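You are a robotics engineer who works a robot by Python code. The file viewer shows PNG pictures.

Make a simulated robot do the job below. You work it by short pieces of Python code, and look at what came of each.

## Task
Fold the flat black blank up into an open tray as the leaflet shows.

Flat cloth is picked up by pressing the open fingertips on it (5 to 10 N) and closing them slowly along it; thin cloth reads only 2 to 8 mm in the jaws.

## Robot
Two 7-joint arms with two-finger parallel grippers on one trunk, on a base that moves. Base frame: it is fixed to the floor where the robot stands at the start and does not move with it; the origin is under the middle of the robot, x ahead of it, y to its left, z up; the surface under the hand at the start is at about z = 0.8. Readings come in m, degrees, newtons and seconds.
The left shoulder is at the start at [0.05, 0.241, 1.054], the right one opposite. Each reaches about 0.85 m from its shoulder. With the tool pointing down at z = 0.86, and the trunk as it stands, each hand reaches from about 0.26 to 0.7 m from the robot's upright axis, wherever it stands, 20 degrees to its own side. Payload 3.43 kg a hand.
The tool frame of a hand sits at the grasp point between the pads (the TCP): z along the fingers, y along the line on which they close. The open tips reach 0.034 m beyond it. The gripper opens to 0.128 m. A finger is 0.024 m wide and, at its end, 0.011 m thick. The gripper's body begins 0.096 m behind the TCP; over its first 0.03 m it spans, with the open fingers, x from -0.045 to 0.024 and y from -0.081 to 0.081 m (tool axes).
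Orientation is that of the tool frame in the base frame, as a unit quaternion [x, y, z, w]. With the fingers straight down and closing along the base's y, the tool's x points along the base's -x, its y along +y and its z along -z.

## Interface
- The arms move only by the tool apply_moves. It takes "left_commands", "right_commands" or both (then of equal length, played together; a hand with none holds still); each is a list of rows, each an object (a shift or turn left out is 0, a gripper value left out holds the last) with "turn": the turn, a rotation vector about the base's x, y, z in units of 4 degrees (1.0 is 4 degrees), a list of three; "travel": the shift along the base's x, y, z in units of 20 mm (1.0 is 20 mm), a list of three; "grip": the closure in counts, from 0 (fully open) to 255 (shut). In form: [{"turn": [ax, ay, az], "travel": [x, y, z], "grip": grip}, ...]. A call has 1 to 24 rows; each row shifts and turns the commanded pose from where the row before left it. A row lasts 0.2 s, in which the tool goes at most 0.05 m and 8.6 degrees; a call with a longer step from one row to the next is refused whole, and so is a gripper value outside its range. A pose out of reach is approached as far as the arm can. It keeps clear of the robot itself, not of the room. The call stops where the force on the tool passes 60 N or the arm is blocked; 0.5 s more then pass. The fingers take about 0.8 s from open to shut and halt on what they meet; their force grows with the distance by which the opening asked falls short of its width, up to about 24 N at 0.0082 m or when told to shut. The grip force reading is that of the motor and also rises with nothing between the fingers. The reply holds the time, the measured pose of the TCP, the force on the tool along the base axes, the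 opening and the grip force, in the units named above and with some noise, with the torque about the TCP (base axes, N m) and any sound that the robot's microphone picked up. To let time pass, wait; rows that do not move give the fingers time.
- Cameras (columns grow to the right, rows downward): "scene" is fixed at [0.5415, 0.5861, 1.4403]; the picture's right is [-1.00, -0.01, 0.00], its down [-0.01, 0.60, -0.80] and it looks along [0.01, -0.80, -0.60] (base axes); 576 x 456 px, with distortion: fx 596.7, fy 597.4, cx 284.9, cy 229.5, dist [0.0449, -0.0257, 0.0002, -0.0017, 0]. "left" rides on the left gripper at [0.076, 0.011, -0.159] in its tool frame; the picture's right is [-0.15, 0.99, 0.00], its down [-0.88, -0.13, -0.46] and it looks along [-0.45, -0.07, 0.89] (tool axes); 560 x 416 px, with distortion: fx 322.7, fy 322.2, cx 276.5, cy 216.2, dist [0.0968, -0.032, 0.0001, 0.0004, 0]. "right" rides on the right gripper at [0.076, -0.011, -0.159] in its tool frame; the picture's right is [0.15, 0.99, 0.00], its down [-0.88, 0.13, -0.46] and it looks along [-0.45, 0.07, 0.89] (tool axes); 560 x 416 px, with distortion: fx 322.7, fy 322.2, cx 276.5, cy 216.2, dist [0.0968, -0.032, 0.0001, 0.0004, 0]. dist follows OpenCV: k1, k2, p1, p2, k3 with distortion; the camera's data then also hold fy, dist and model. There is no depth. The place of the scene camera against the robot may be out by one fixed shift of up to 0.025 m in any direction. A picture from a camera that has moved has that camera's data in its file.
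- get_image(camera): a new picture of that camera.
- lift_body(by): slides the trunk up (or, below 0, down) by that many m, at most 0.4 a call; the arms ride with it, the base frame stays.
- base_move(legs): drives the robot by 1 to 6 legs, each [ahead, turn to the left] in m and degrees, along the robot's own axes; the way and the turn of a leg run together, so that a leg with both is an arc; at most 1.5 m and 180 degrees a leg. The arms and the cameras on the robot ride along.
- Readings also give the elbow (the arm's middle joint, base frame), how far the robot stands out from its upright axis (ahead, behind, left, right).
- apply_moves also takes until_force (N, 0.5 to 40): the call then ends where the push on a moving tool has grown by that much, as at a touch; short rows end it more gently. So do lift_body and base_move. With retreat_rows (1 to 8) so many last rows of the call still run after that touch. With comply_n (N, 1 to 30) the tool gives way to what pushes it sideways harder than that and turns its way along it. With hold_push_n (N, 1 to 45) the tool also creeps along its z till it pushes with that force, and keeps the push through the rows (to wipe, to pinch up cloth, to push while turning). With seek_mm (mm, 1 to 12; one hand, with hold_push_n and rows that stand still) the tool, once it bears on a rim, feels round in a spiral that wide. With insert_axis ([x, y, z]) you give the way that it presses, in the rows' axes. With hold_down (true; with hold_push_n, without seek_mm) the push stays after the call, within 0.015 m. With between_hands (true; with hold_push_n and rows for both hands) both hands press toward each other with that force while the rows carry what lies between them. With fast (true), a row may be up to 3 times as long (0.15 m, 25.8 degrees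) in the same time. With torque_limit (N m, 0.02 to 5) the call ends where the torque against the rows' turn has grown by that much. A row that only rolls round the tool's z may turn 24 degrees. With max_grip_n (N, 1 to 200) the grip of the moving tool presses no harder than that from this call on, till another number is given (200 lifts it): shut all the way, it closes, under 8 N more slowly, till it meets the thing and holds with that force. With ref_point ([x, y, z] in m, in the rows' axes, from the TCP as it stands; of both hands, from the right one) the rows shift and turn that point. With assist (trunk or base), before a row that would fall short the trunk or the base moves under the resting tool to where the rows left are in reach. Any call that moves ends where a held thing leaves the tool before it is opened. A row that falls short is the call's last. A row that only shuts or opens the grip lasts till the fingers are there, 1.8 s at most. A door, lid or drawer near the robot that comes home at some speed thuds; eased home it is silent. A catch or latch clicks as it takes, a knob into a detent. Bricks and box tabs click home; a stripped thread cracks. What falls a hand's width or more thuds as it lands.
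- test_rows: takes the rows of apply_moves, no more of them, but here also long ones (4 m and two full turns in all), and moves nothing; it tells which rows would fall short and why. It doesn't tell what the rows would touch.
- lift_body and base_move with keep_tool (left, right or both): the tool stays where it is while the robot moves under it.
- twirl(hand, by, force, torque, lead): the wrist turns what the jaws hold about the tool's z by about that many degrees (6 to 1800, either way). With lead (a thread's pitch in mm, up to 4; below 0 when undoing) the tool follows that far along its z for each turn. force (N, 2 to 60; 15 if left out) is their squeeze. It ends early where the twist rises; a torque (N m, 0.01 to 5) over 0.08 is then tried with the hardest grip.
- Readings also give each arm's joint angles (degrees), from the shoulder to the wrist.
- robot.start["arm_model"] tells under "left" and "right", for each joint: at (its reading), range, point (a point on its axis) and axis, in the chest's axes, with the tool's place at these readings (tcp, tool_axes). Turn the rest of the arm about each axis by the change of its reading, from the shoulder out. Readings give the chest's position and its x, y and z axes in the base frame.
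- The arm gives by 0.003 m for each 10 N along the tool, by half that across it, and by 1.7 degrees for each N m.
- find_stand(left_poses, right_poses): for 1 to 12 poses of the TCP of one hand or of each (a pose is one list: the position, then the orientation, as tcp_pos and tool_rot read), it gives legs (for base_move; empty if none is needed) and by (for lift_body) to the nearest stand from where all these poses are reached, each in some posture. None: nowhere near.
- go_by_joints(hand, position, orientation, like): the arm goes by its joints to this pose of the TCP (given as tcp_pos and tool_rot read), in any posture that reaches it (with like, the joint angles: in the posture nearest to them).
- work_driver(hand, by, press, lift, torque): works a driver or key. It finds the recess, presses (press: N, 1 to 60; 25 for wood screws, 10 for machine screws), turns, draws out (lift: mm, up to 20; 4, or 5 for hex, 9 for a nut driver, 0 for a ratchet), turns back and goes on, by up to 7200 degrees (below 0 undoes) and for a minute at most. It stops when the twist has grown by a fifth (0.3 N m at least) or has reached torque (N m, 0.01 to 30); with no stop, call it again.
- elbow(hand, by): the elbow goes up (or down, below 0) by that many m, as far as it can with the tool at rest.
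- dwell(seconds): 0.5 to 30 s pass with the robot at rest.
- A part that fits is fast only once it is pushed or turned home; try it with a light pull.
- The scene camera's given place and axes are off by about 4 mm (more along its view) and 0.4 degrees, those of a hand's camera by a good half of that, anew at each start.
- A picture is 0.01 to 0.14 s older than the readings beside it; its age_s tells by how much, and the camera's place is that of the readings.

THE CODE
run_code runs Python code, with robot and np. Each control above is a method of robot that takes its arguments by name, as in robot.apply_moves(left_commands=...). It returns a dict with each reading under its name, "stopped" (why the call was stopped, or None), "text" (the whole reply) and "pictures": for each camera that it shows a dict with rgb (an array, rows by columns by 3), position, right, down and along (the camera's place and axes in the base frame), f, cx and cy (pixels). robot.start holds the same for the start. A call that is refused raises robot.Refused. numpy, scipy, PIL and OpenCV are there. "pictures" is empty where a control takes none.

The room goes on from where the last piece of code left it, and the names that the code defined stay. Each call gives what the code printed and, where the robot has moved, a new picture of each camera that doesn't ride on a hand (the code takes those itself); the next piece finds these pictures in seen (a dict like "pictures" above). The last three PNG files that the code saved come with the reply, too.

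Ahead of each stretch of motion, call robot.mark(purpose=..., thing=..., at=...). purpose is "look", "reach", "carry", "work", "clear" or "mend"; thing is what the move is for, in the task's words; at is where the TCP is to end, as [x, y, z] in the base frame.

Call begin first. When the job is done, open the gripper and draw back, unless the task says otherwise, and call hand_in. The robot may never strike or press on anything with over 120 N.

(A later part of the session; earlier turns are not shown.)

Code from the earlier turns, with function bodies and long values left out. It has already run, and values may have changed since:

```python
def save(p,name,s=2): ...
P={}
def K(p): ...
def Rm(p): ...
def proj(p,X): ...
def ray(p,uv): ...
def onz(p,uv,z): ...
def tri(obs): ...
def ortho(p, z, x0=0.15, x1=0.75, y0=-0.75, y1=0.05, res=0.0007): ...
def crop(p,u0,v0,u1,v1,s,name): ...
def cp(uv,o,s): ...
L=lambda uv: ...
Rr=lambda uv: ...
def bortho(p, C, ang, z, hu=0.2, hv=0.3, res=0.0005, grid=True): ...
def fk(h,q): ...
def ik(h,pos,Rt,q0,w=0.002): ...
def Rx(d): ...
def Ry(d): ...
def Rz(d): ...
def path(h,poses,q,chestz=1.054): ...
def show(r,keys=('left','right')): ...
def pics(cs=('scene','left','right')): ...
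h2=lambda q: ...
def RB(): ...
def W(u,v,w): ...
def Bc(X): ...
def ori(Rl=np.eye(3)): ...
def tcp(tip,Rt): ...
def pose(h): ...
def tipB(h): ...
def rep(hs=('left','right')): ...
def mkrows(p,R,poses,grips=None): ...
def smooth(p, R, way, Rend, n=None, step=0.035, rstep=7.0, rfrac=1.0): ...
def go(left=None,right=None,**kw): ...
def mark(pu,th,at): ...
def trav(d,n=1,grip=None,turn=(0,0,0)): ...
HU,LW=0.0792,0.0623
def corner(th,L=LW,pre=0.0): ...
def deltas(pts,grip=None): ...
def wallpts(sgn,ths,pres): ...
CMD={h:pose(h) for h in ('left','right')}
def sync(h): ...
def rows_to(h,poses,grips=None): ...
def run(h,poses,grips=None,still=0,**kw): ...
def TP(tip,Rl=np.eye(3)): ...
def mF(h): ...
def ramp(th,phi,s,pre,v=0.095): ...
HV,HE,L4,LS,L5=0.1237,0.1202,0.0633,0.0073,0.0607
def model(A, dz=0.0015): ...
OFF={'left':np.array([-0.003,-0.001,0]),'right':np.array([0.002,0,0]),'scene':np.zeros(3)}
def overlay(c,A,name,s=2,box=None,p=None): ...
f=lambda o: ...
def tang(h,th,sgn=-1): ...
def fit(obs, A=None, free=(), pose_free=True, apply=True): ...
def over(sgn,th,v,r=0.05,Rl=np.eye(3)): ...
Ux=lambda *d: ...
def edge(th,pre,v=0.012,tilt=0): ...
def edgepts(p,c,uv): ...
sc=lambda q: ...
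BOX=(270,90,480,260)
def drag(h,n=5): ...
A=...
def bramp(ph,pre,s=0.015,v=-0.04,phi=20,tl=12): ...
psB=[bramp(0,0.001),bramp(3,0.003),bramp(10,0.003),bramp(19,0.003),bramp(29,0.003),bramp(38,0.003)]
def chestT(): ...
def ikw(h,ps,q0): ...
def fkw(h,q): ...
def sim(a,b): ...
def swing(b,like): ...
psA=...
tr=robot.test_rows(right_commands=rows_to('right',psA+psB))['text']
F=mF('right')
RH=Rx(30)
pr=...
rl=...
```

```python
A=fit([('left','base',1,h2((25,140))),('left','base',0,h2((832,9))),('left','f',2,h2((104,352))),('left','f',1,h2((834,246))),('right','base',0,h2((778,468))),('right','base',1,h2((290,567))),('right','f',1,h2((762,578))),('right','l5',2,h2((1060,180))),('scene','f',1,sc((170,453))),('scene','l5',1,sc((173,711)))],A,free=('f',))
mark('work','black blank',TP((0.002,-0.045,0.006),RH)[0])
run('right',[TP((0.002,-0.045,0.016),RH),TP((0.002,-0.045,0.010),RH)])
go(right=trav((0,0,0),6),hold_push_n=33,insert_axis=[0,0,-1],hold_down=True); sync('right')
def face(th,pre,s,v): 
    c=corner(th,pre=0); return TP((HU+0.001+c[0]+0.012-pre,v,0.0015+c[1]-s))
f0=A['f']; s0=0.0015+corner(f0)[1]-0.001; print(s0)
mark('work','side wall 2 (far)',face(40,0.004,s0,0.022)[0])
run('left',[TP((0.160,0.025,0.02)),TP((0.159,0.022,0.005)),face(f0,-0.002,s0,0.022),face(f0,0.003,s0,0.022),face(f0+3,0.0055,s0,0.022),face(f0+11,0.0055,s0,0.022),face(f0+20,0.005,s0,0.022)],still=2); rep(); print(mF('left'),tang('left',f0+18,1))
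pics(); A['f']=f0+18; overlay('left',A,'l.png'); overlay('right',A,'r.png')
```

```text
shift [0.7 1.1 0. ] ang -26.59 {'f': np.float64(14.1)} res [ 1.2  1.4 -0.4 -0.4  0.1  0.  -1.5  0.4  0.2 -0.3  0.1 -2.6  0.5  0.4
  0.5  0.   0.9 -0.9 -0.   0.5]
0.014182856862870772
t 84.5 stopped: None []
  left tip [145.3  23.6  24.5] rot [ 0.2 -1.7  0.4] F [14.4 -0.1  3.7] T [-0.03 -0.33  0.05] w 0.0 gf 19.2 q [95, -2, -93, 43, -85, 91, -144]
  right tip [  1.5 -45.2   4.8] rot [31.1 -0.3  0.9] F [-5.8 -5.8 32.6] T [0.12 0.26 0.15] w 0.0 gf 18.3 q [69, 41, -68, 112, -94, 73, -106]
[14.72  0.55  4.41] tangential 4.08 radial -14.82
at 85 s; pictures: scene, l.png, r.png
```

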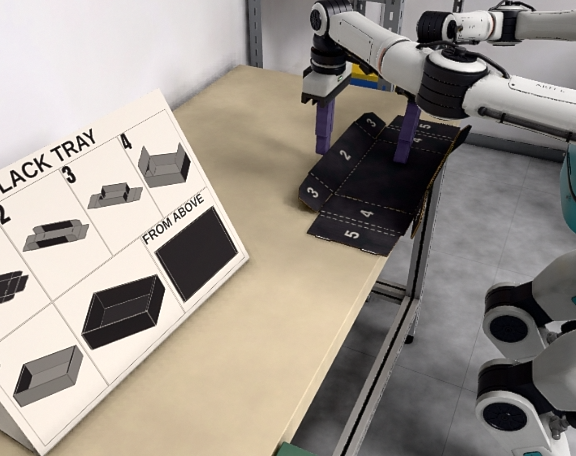

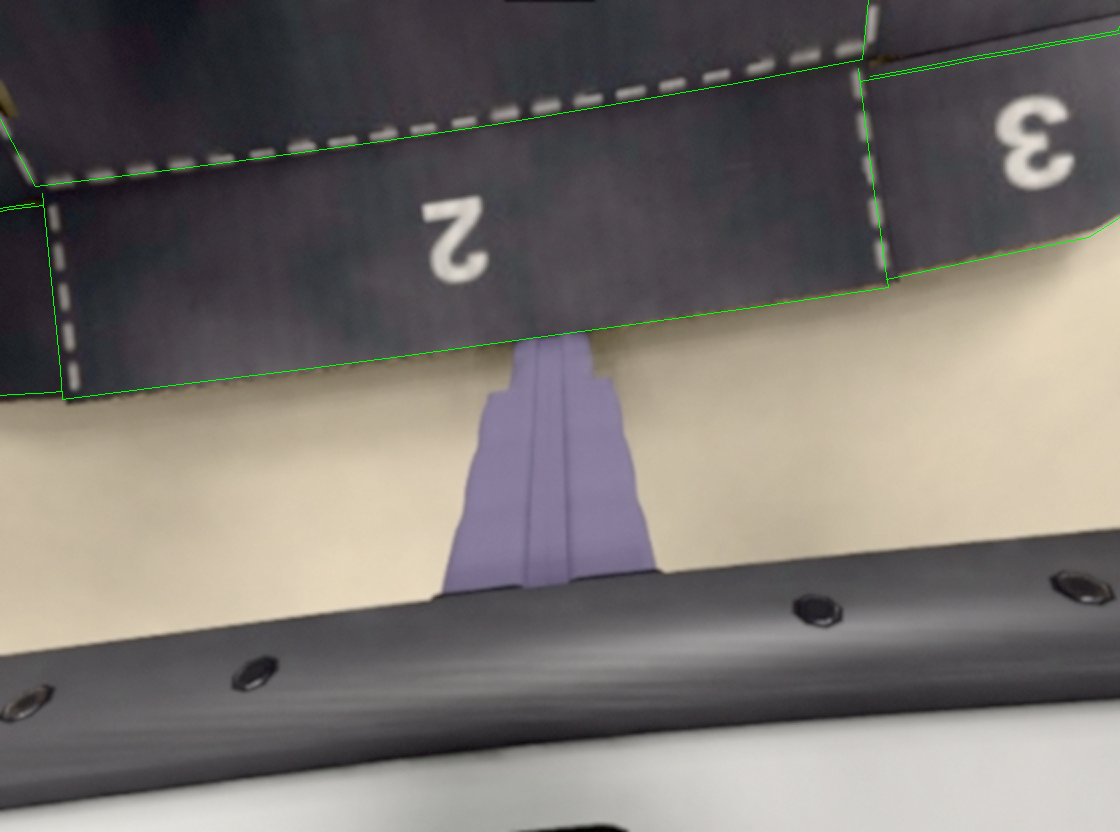

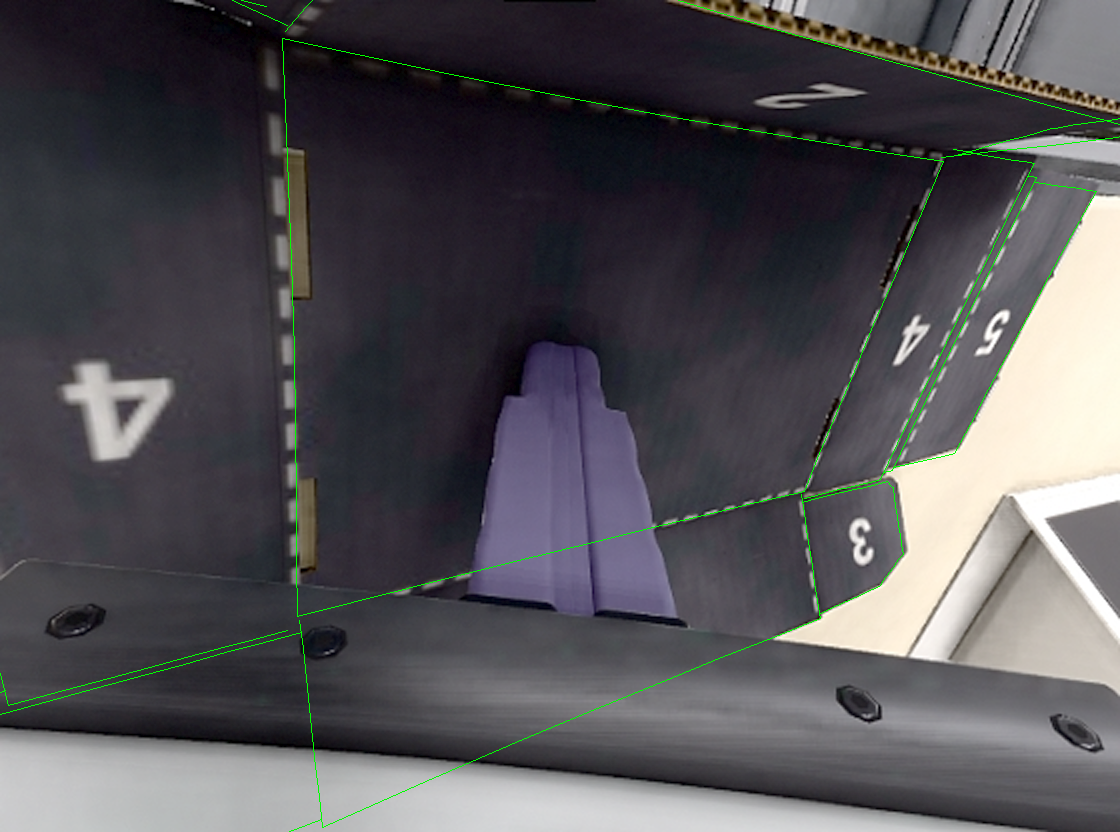

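```python
mark('work','side wall 2 (far)',over(1,141,0.06)[0])
run('left',[face(47,0.002,0.0135,0.022),face(62,0.001,0.013,0.025),face(77,0.001,0.013,0.033),over(1,93,0.044,0.051),over(1,109,0.054),over(1,125,0.06),over(1,136,0.06),over(1,141,0.06)],still=4); rep(); print(mF('left'),tang('left',138,1))
pics(); A['f']=138; overlay('left',A,'l.png'); overlay('right',A,'r.png'); overlay('scene',A,'s.png',5,BOX)
```

```text
t 87.0 stopped: None []
  left tip [52.5 57.9 39. ] rot [ 0.1 -0.8  0.1] F [ 4.4 -0.   4.1] T [-0.02 -0.09  0.03] w 0.0 gf 18.7 q [98, 18, -91, 81, -84, 92, -126]
  right tip [  1.  -45.1   5.1] rot [31.1 -0.3  0.8] F [-4.1 -4.2 31.6] T [0.12 0.21 0.1 ] w 0.0 gf 19.0 q [69, 41, -68, 112, -94, 73, -106]
[ 4.1  -0.52  4.6 ] tangential 6.16 radial -0.03
at 87 s; pictures: scene, l.png, r.png, s.png
```

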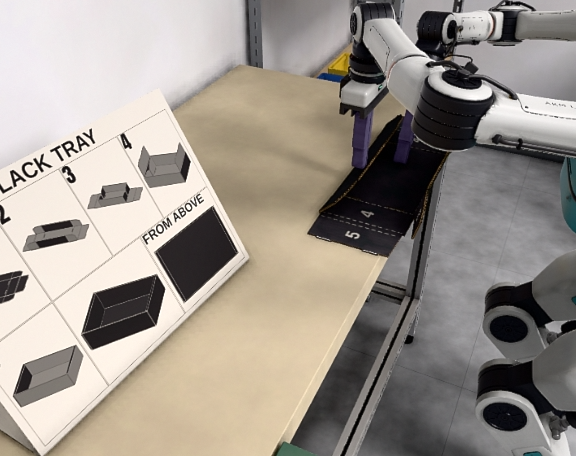

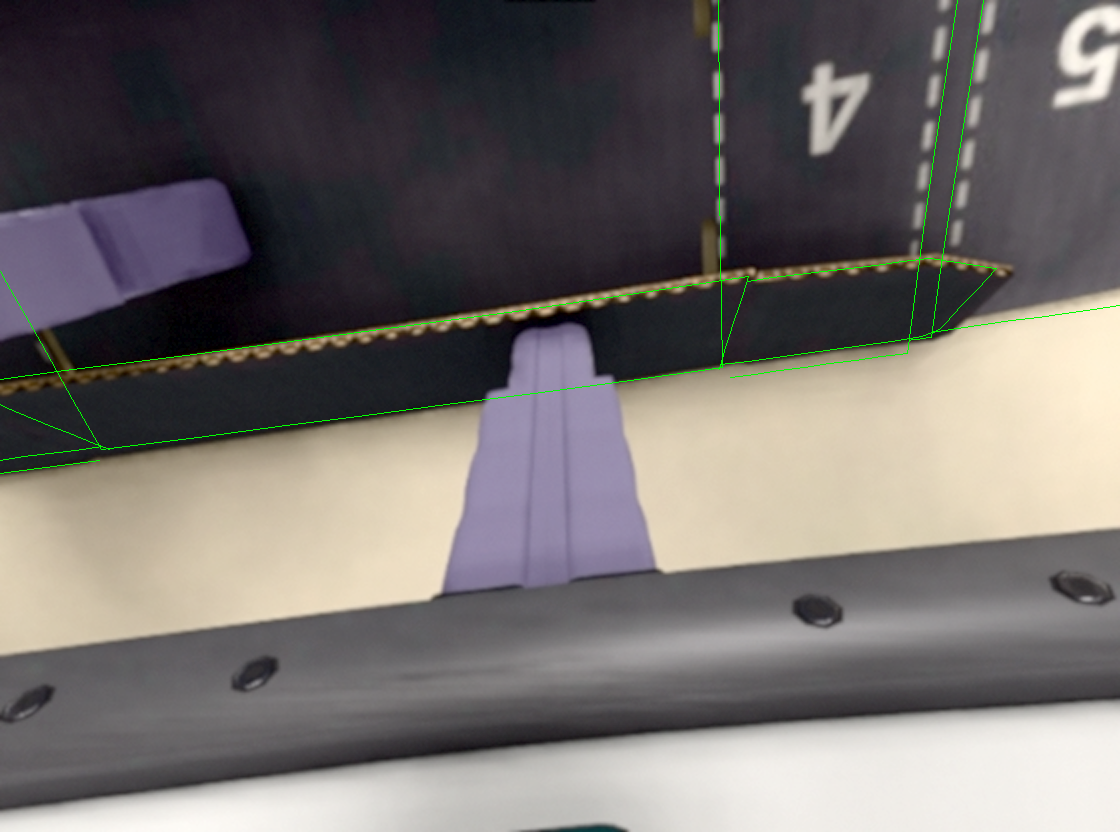

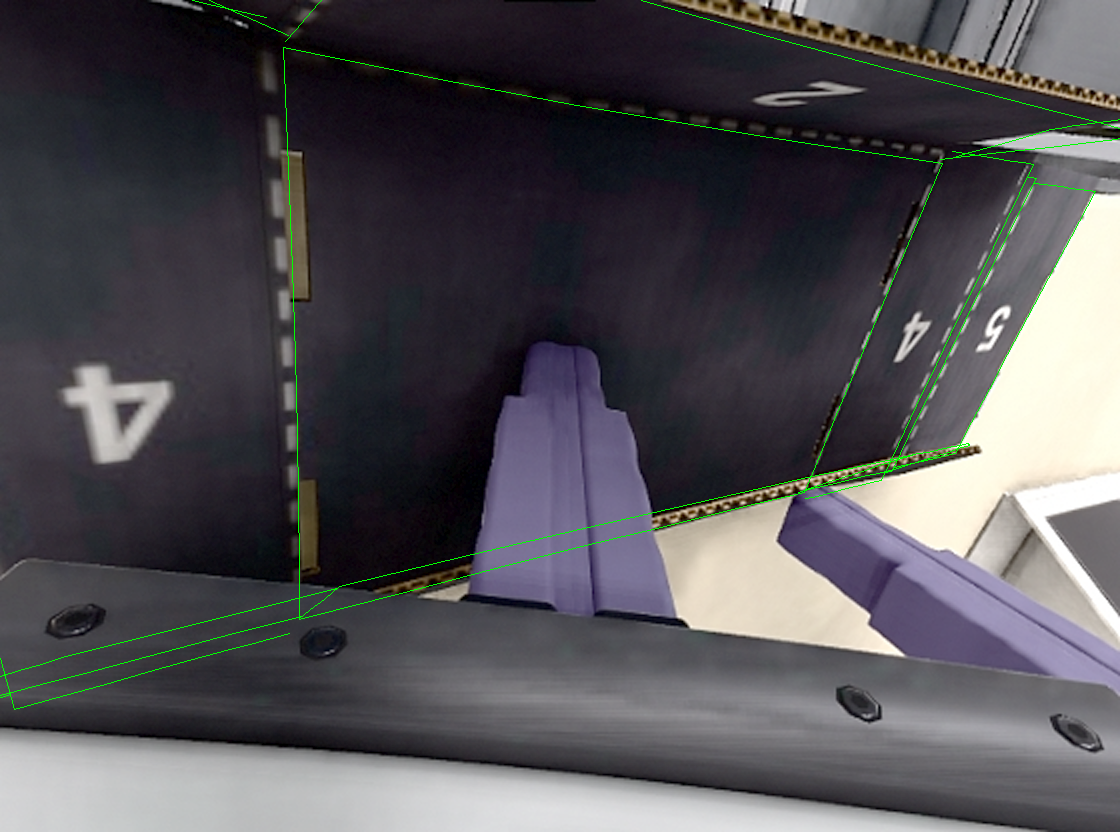

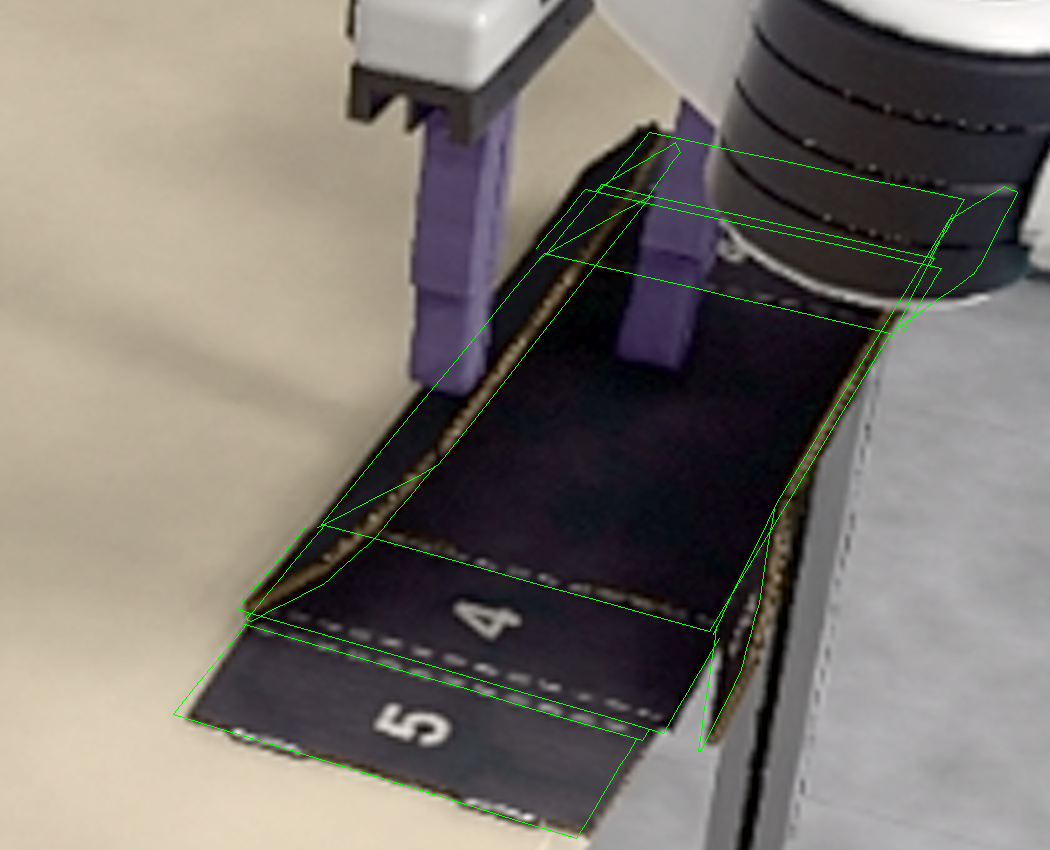

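```python
mark('reach','ear 3 (far left)',TP((0.121,0.168,0.04))[0])
run('left',[over(1,127,0.061),over(1,107,0.066,0.052),TP((0.098,0.078,0.052)),TP((0.116,0.10,0.049)),TP((0.122,0.135,0.044)),TP((0.121,0.166,0.04))],still=1); rep()
pics(); A['f']=69; overlay('left',A,'l.png'); overlay('right',A,'r.png'); overlay('scene',A,'s.png',5,BOX)
```

```text
t 89.5 stopped: None []
  left tip [121.1 164.5  40.9] rot [ 0.2 -0.3 -0. ] F [-0.1  0.7 -1. ] T [-0.04 -0.02 -0.04] w 0.0 gf 18.6 q [97, 20, -91, 60, -85, 94, -150]
  right tip [  1.  -45.    5.1] rot [31.1 -0.3  0.7] F [-3.3 -3.5 31.6] T [0.11 0.21 0.08] w 0.0 gf 19.0 q [69, 41, -68, 112, -94, 73, -106]
at 90 s; pictures: scene, l.png, r.png, s.png
```

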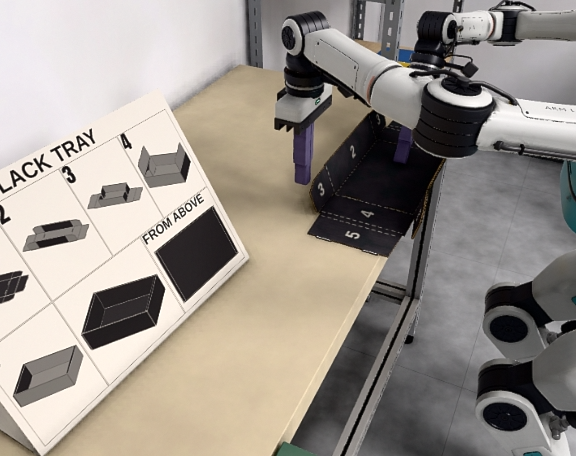

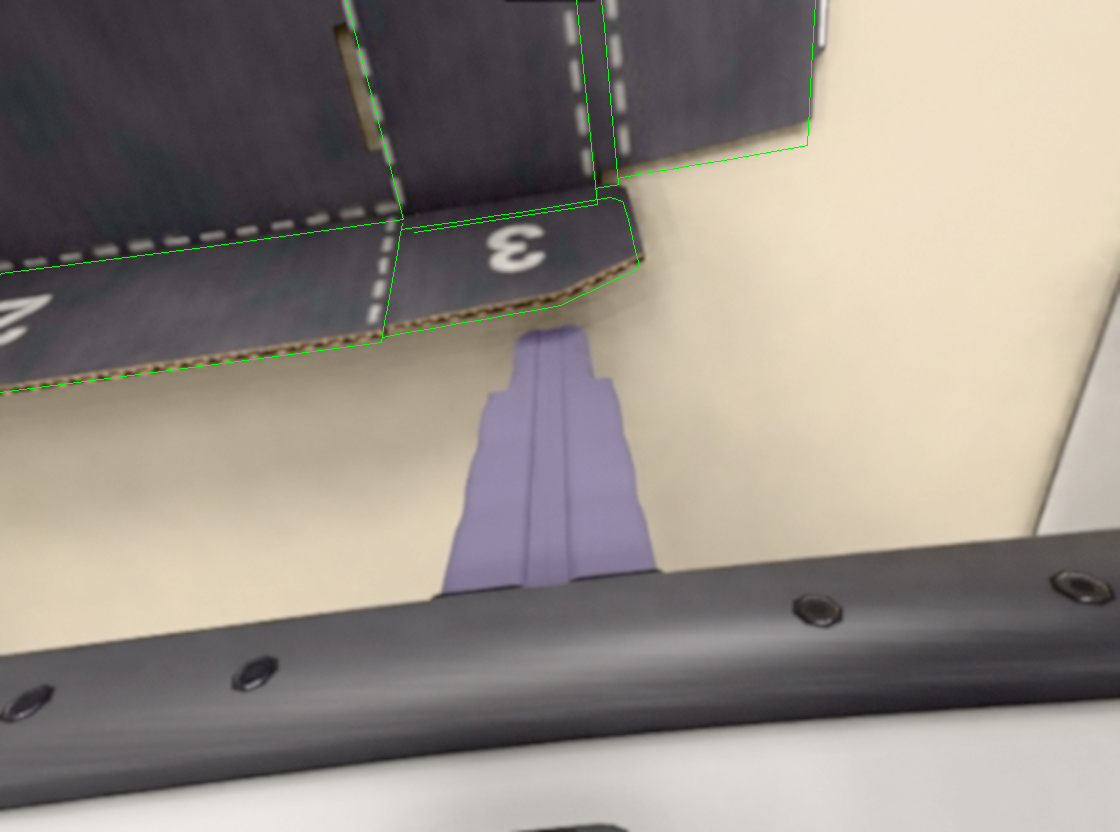

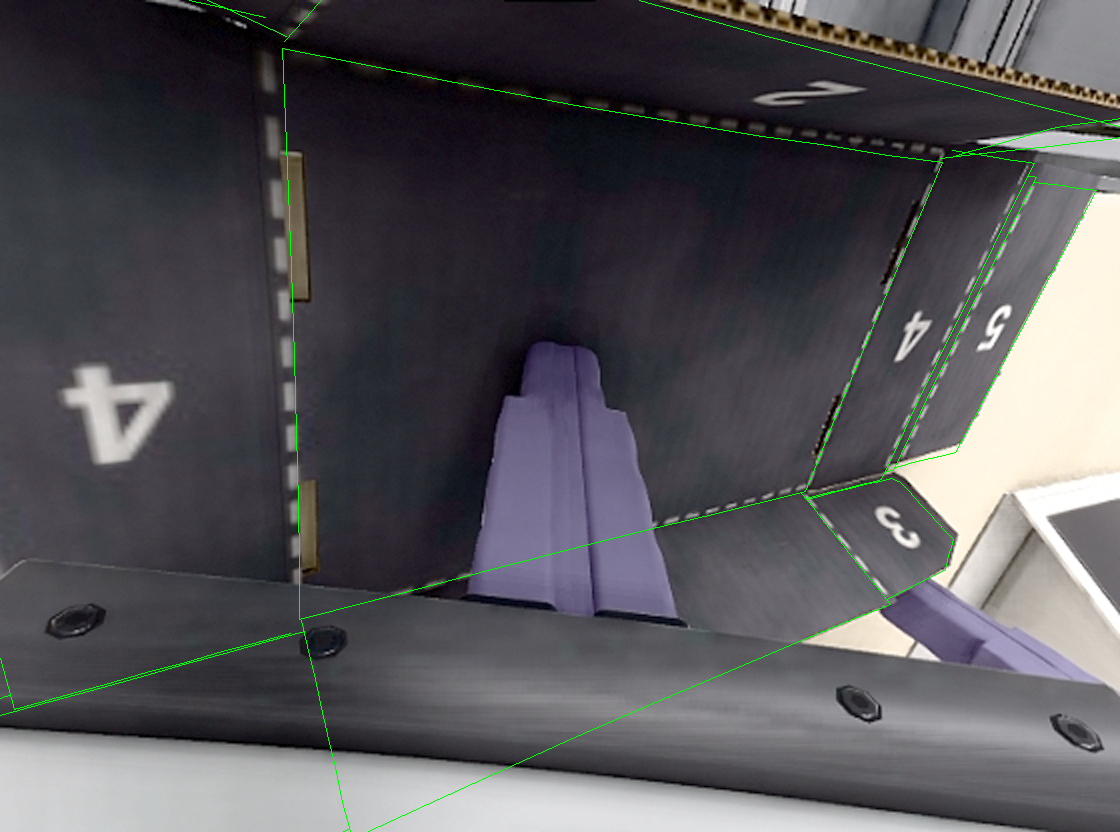

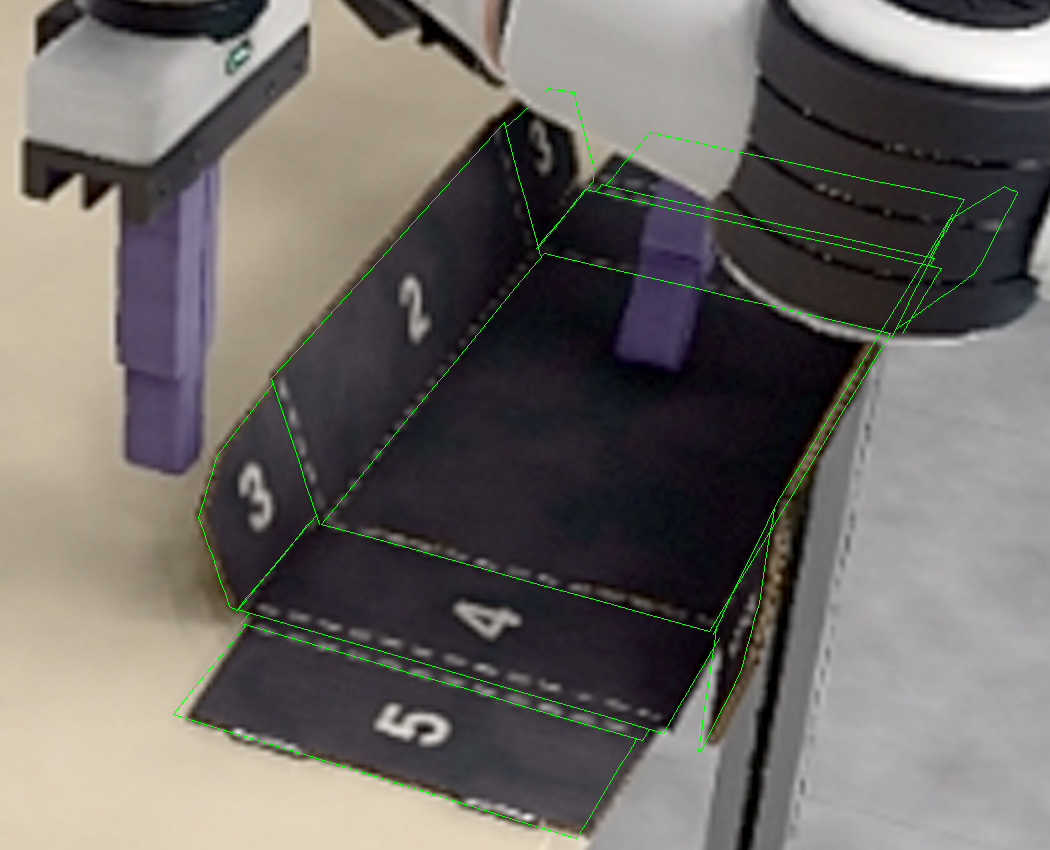

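```python
A=fit([('left','base',0,h2((400,207))),('left','f',1,h2((382,332))),('left','fl',3,h2((644,258))),('right','base',0,h2((806,488))),('right','base',3,h2((944,153))),('right','base',2,h2((266,45))),('right','f',1,h2((891,600))),('scene','f',1,sc((271,379))),('scene','base',0,sc((322,525))),('scene','l4',2,sc((672,733)))],A,free=('f','fl'))
def earpt(su,sv,be,thw,r=0.048,wt=0.04,Rl=np.eye(3)):
    a=np.radians(thw); b=np.radians(be)
    d=np.array([su*np.cos(a),0,np.sin(a)]); n=np.array([-su*np.sin(a),0,np.cos(a)]); V=np.array([0,sv,0.])
    e=V*np.cos(b)+n*np.sin(b); m=-(n*np.cos(b)-V*np.sin(b)); H=np.array([su*HU,sv*HE,0.0015])
    y=0.057 if m[2]<0 else (wt-0.0015-r*e[2])/d[2]
    Pc=H+r*e+y*d+0.0015*m
    off=np.array([0.0115*np.clip(m[0]*4,-1,1),0.0105*np.clip(m[1]*4,-1,1),0])
    t=Pc+off; t[2]=wt; return t
def earpath(su,sv,w0,bes=(15,40,65,90,110,127,141)):
    out=[]
    for be in bes:
        thw=w0+np.interp(be,[0,20,60,90,140],[5,12,7,0,-6]); wt=np.interp(be,[0,90,140],[0.04,0.04,0.033])
        out.append(earpt(su,sv,be,thw,wt=wt))
    return out
pp=earpath(1,1,A['f']); print(np.round(pp,3))
mark('work','ear 3 (far left)',TP(pp[-1])[0])
run('left',[TP((0.106,0.167,0.04))]+[TP(t) for t in pp],still=3); rep(); print(mF('left'))
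pics(); A['fl']=140; overlay('left',A,'l.png'); overlay('right',A,'r.png'); overlay('scene',A,'s.png',5,BOX)
```

```text
shift [-1.7 -1.1  0. ] ang -25.67 {'f': np.float64(67.6), 'fl': np.float64(-1.2)} res [ 0.   0.5 -0.6  0.9 -2.2  0.1  0.7 -1.4 -0.3 -0.8  1.6  0.9  0.3 -0.5
  0.9  0.5  1.5  0.3  1.1  0.1]
[[0.092 0.177 0.04 ]
 [0.075 0.168 0.04 ]
 [0.066 0.152 0.04 ]
 [0.057 0.132 0.04 ]
 [0.034 0.116 0.037]
 [0.041 0.103 0.035]
 [0.049 0.094 0.033]]
t 91.8 stopped: None []
  left tip [49.4 93.4 34.6] rot [ 0.3 -0.3  0.1] F [-0.4  0.4  0.9] T [ 0.04  0.03 -0.03] w 0.0 gf 18.9 q [98, 24, -92, 84, -83, 92, -128]
  right tip [  2.  -43.9   5.1] rot [31.1 -0.5 -0.2] F [-4.4 -3.9 32.1] T [0.13 0.19 0.09] w 0.0 gf 18.8 q [70, 41, -68, 112, -94, 73, -105]
[0.09 0.33 0.68]
at 92 s; pictures: scene, l.png, r.png, s.png
```

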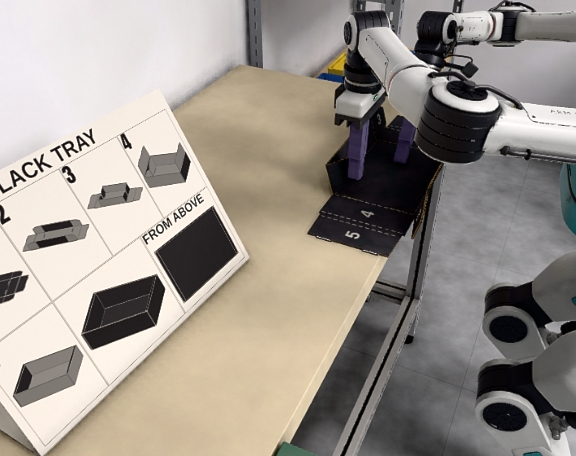

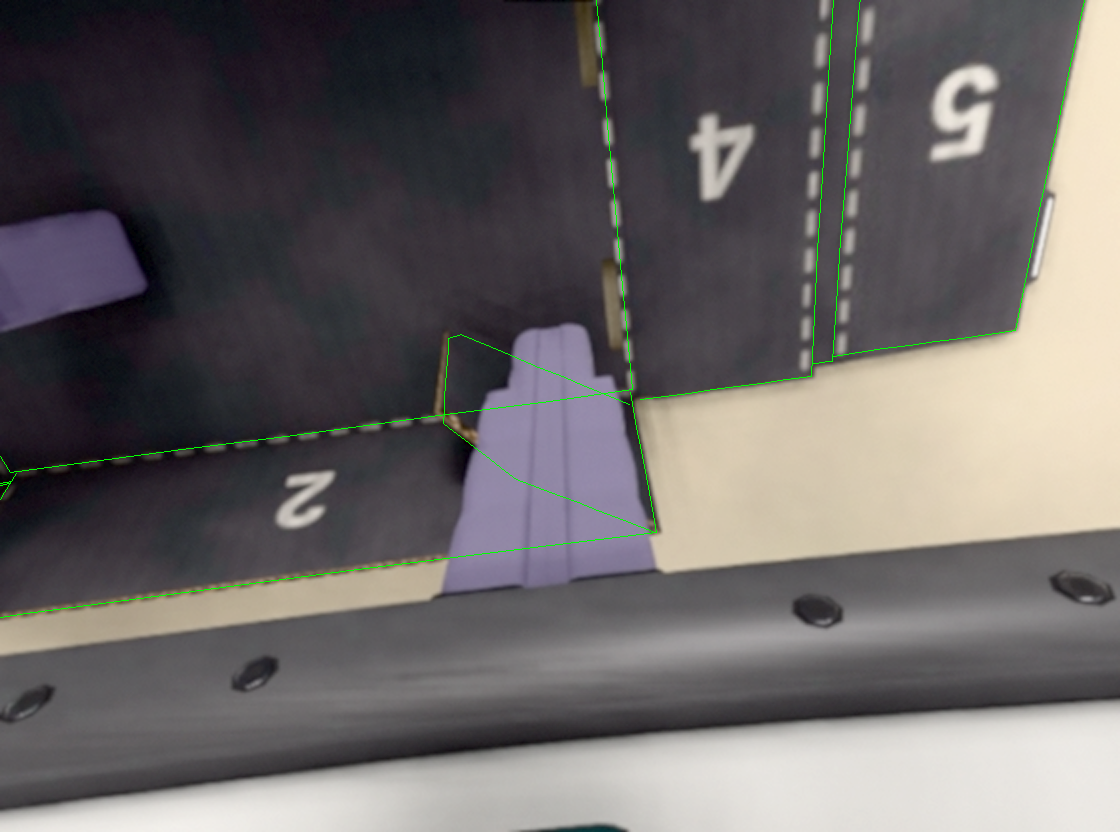

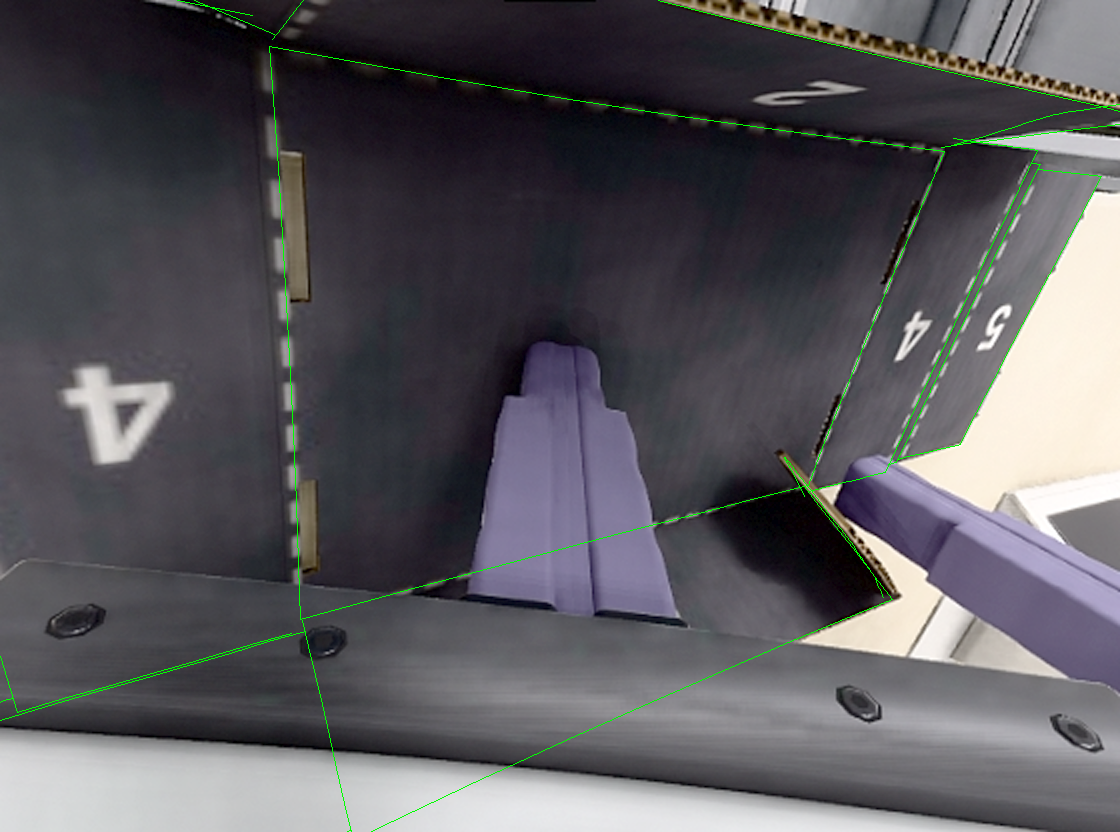

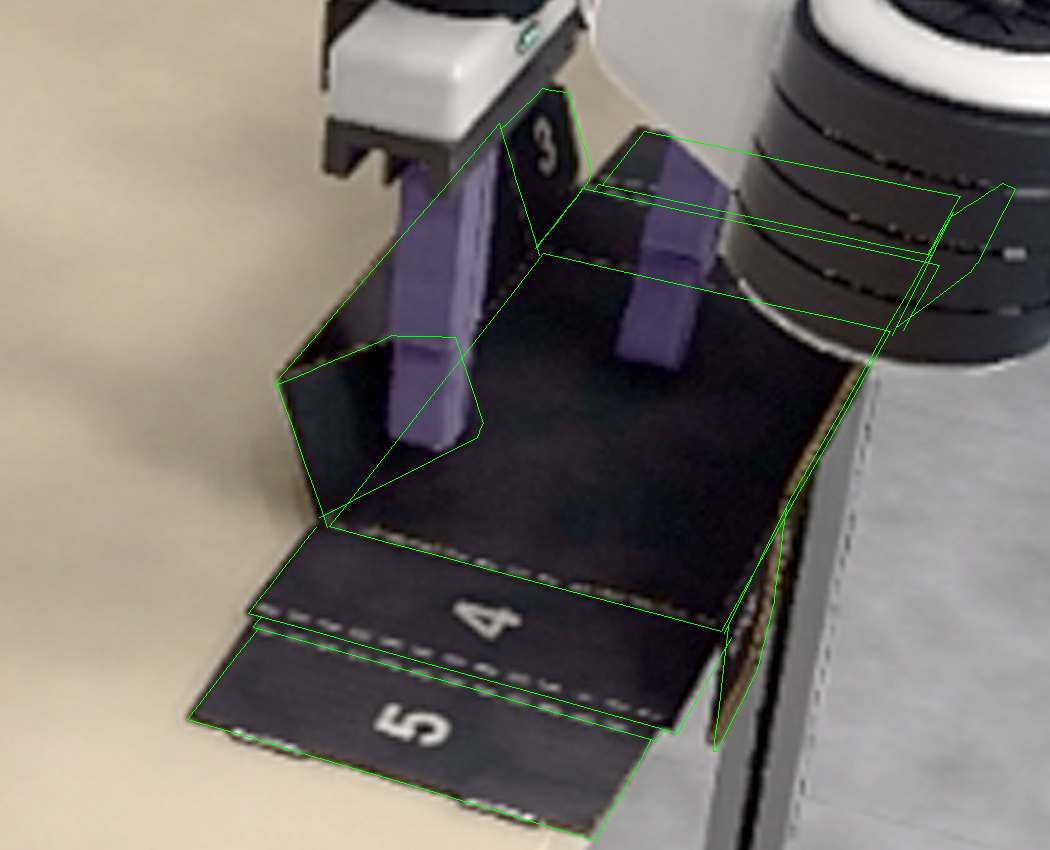

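```python
ps=[TP(earpt(1,1,151,66,wt=0.032)),TP(earpt(1,1,128,66,wt=0.036)),TP((0.032,0.122,0.04)),TP((0.016,0.143,0.048)),TP((-0.015,0.152,0.064)),TP((-0.055,0.157,0.075)),TP((-0.095,0.162,0.076)),TP((-0.122,0.165,0.066)),TP((-0.127,0.166,0.05)),TP((-0.124,0.166,0.04))]
tr=robot.test_rows(left_commands=rows_to('left',ps))['text']; print(tr)
mark('reach','ear 3 (near left)',ps[-1][0])
run('left',ps); rep()
pics(); A['fl']=74; overlay('left',A,'l.png'); overlay('right',A,'r.png'); overlay('scene',A,'s.png',5,BOX)
```

```text
every row is in reach
t 94.4 stopped: None []
  left tip [-124.3  166.4   39.6] rot [ 0.3 -0.3  0.1] F [-0.6 -1.2 -0.4] T [ 0.   -0.01  0.03] w 0.0 gf 18.9 q [100, 53, -90, 128, -80, 93, -112]
  right tip [  2.  -43.9   5. ] rot [31.2 -0.5 -0.2] F [-4.8 -4.6 33.1] T [0.13 0.19 0.07] w 0.0 gf 18.4 q [69, 41, -68, 112, -94, 72, -106]
at 94 s; pictures: scene, l.png, r.png, s.png
```

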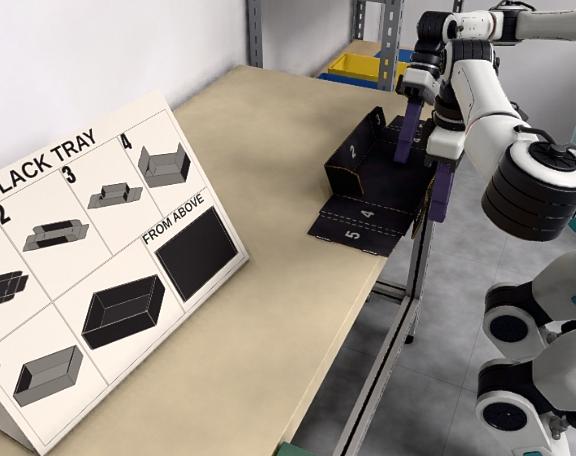

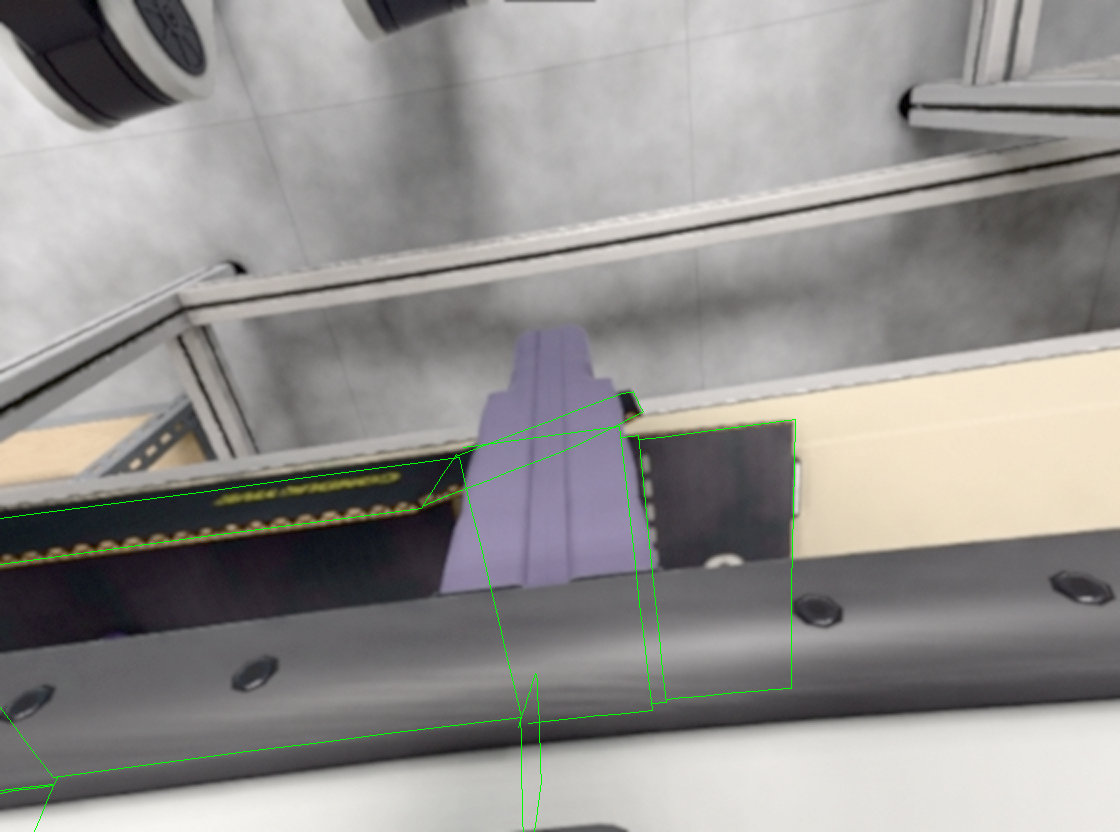

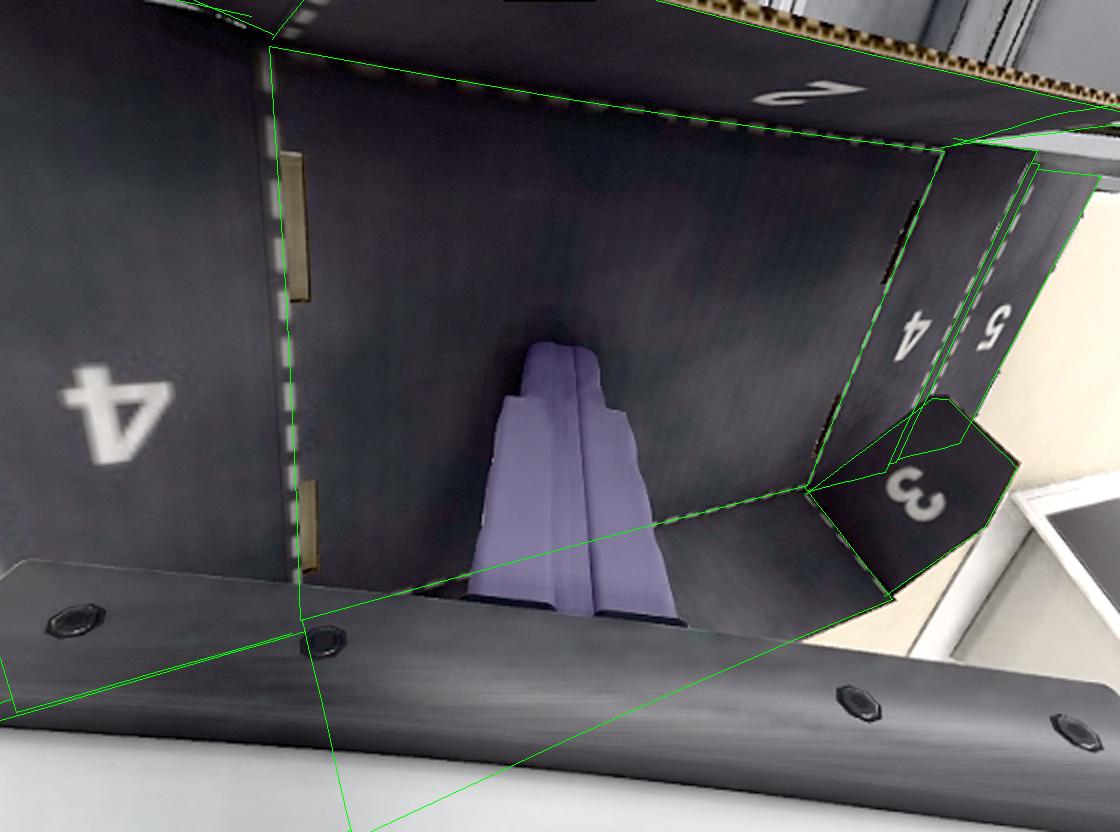

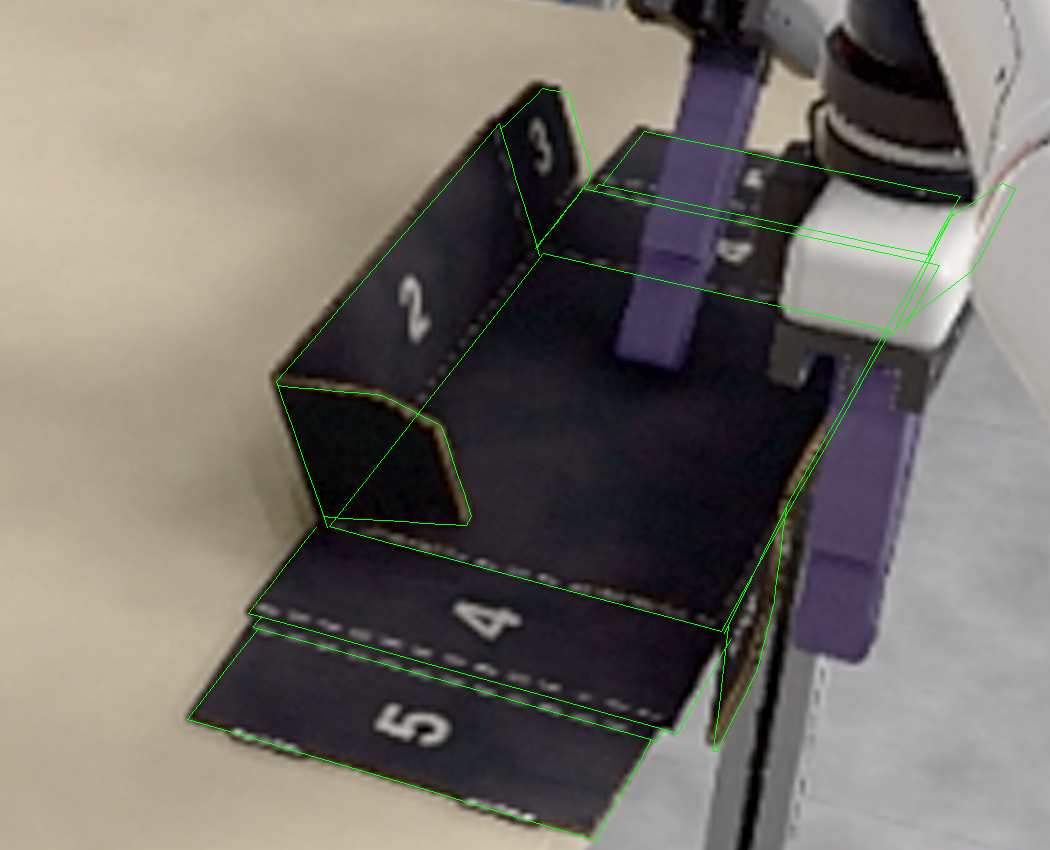

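```python
Et=np.array([Bc(x)-OFF['left'] for x in onz(P['left'],[h2(q) for q in [(803,447),(960,428),(1115,410),(795,421)]],0.8006)]); print(Et.round(4))
crop(P['left'],380,160,560,260,6,'l1.png')
pp=earpath(-1,1,76,bes=(10,38,64,90,110,128,142,151)); print(np.round(pp,3))
mark('work','ear 3 (near left)',TP(pp[-1])[0])
run('left',[TP((-0.108,0.167,0.04))]+[TP(t) for t in pp],still=3); rep(); print(mF('left'))
pics(); A['nl']=148; overlay('left',A,'l.png'); overlay('right',A,'r.png')
```

```text
[[-0.0589  0.2597 -0.0004]
 [-0.0588  0.3188 -0.0004]
 [-0.0585  0.3732 -0.0004]
 [-0.0713  0.2563 -0.0004]]
[[-0.089  0.175  0.04 ]
 [-0.067  0.169  0.04 ]
 [-0.056  0.153  0.04 ]
 [-0.046  0.132  0.04 ]
 [-0.031  0.116  0.037]
 [-0.038  0.102  0.035]
 [-0.047  0.094  0.033]
 [-0.053  0.089  0.033]]
t 96.9 stopped: None []
  left tip [-52.9  90.6  33.6] rot [ 0.3 -0.3  0.1] F [0.7 0.7 0.5] T [ 0.01 -0.02  0.  ] w 0.0 gf 18.8 q [99, 34, -91, 110, -82, 91, -111]
  right tip [  2.1 -43.9   5. ] rot [31.1 -0.5 -0.2] F [-4.3 -4.7 32.2] T [0.11 0.22 0.04] w 0.0 gf 18.9 q [70, 41, -68, 112, -94, 73, -105]
[0.18 0.83 0.61]
at 97 s; pictures: scene, l1.png, l.png, r.png
```

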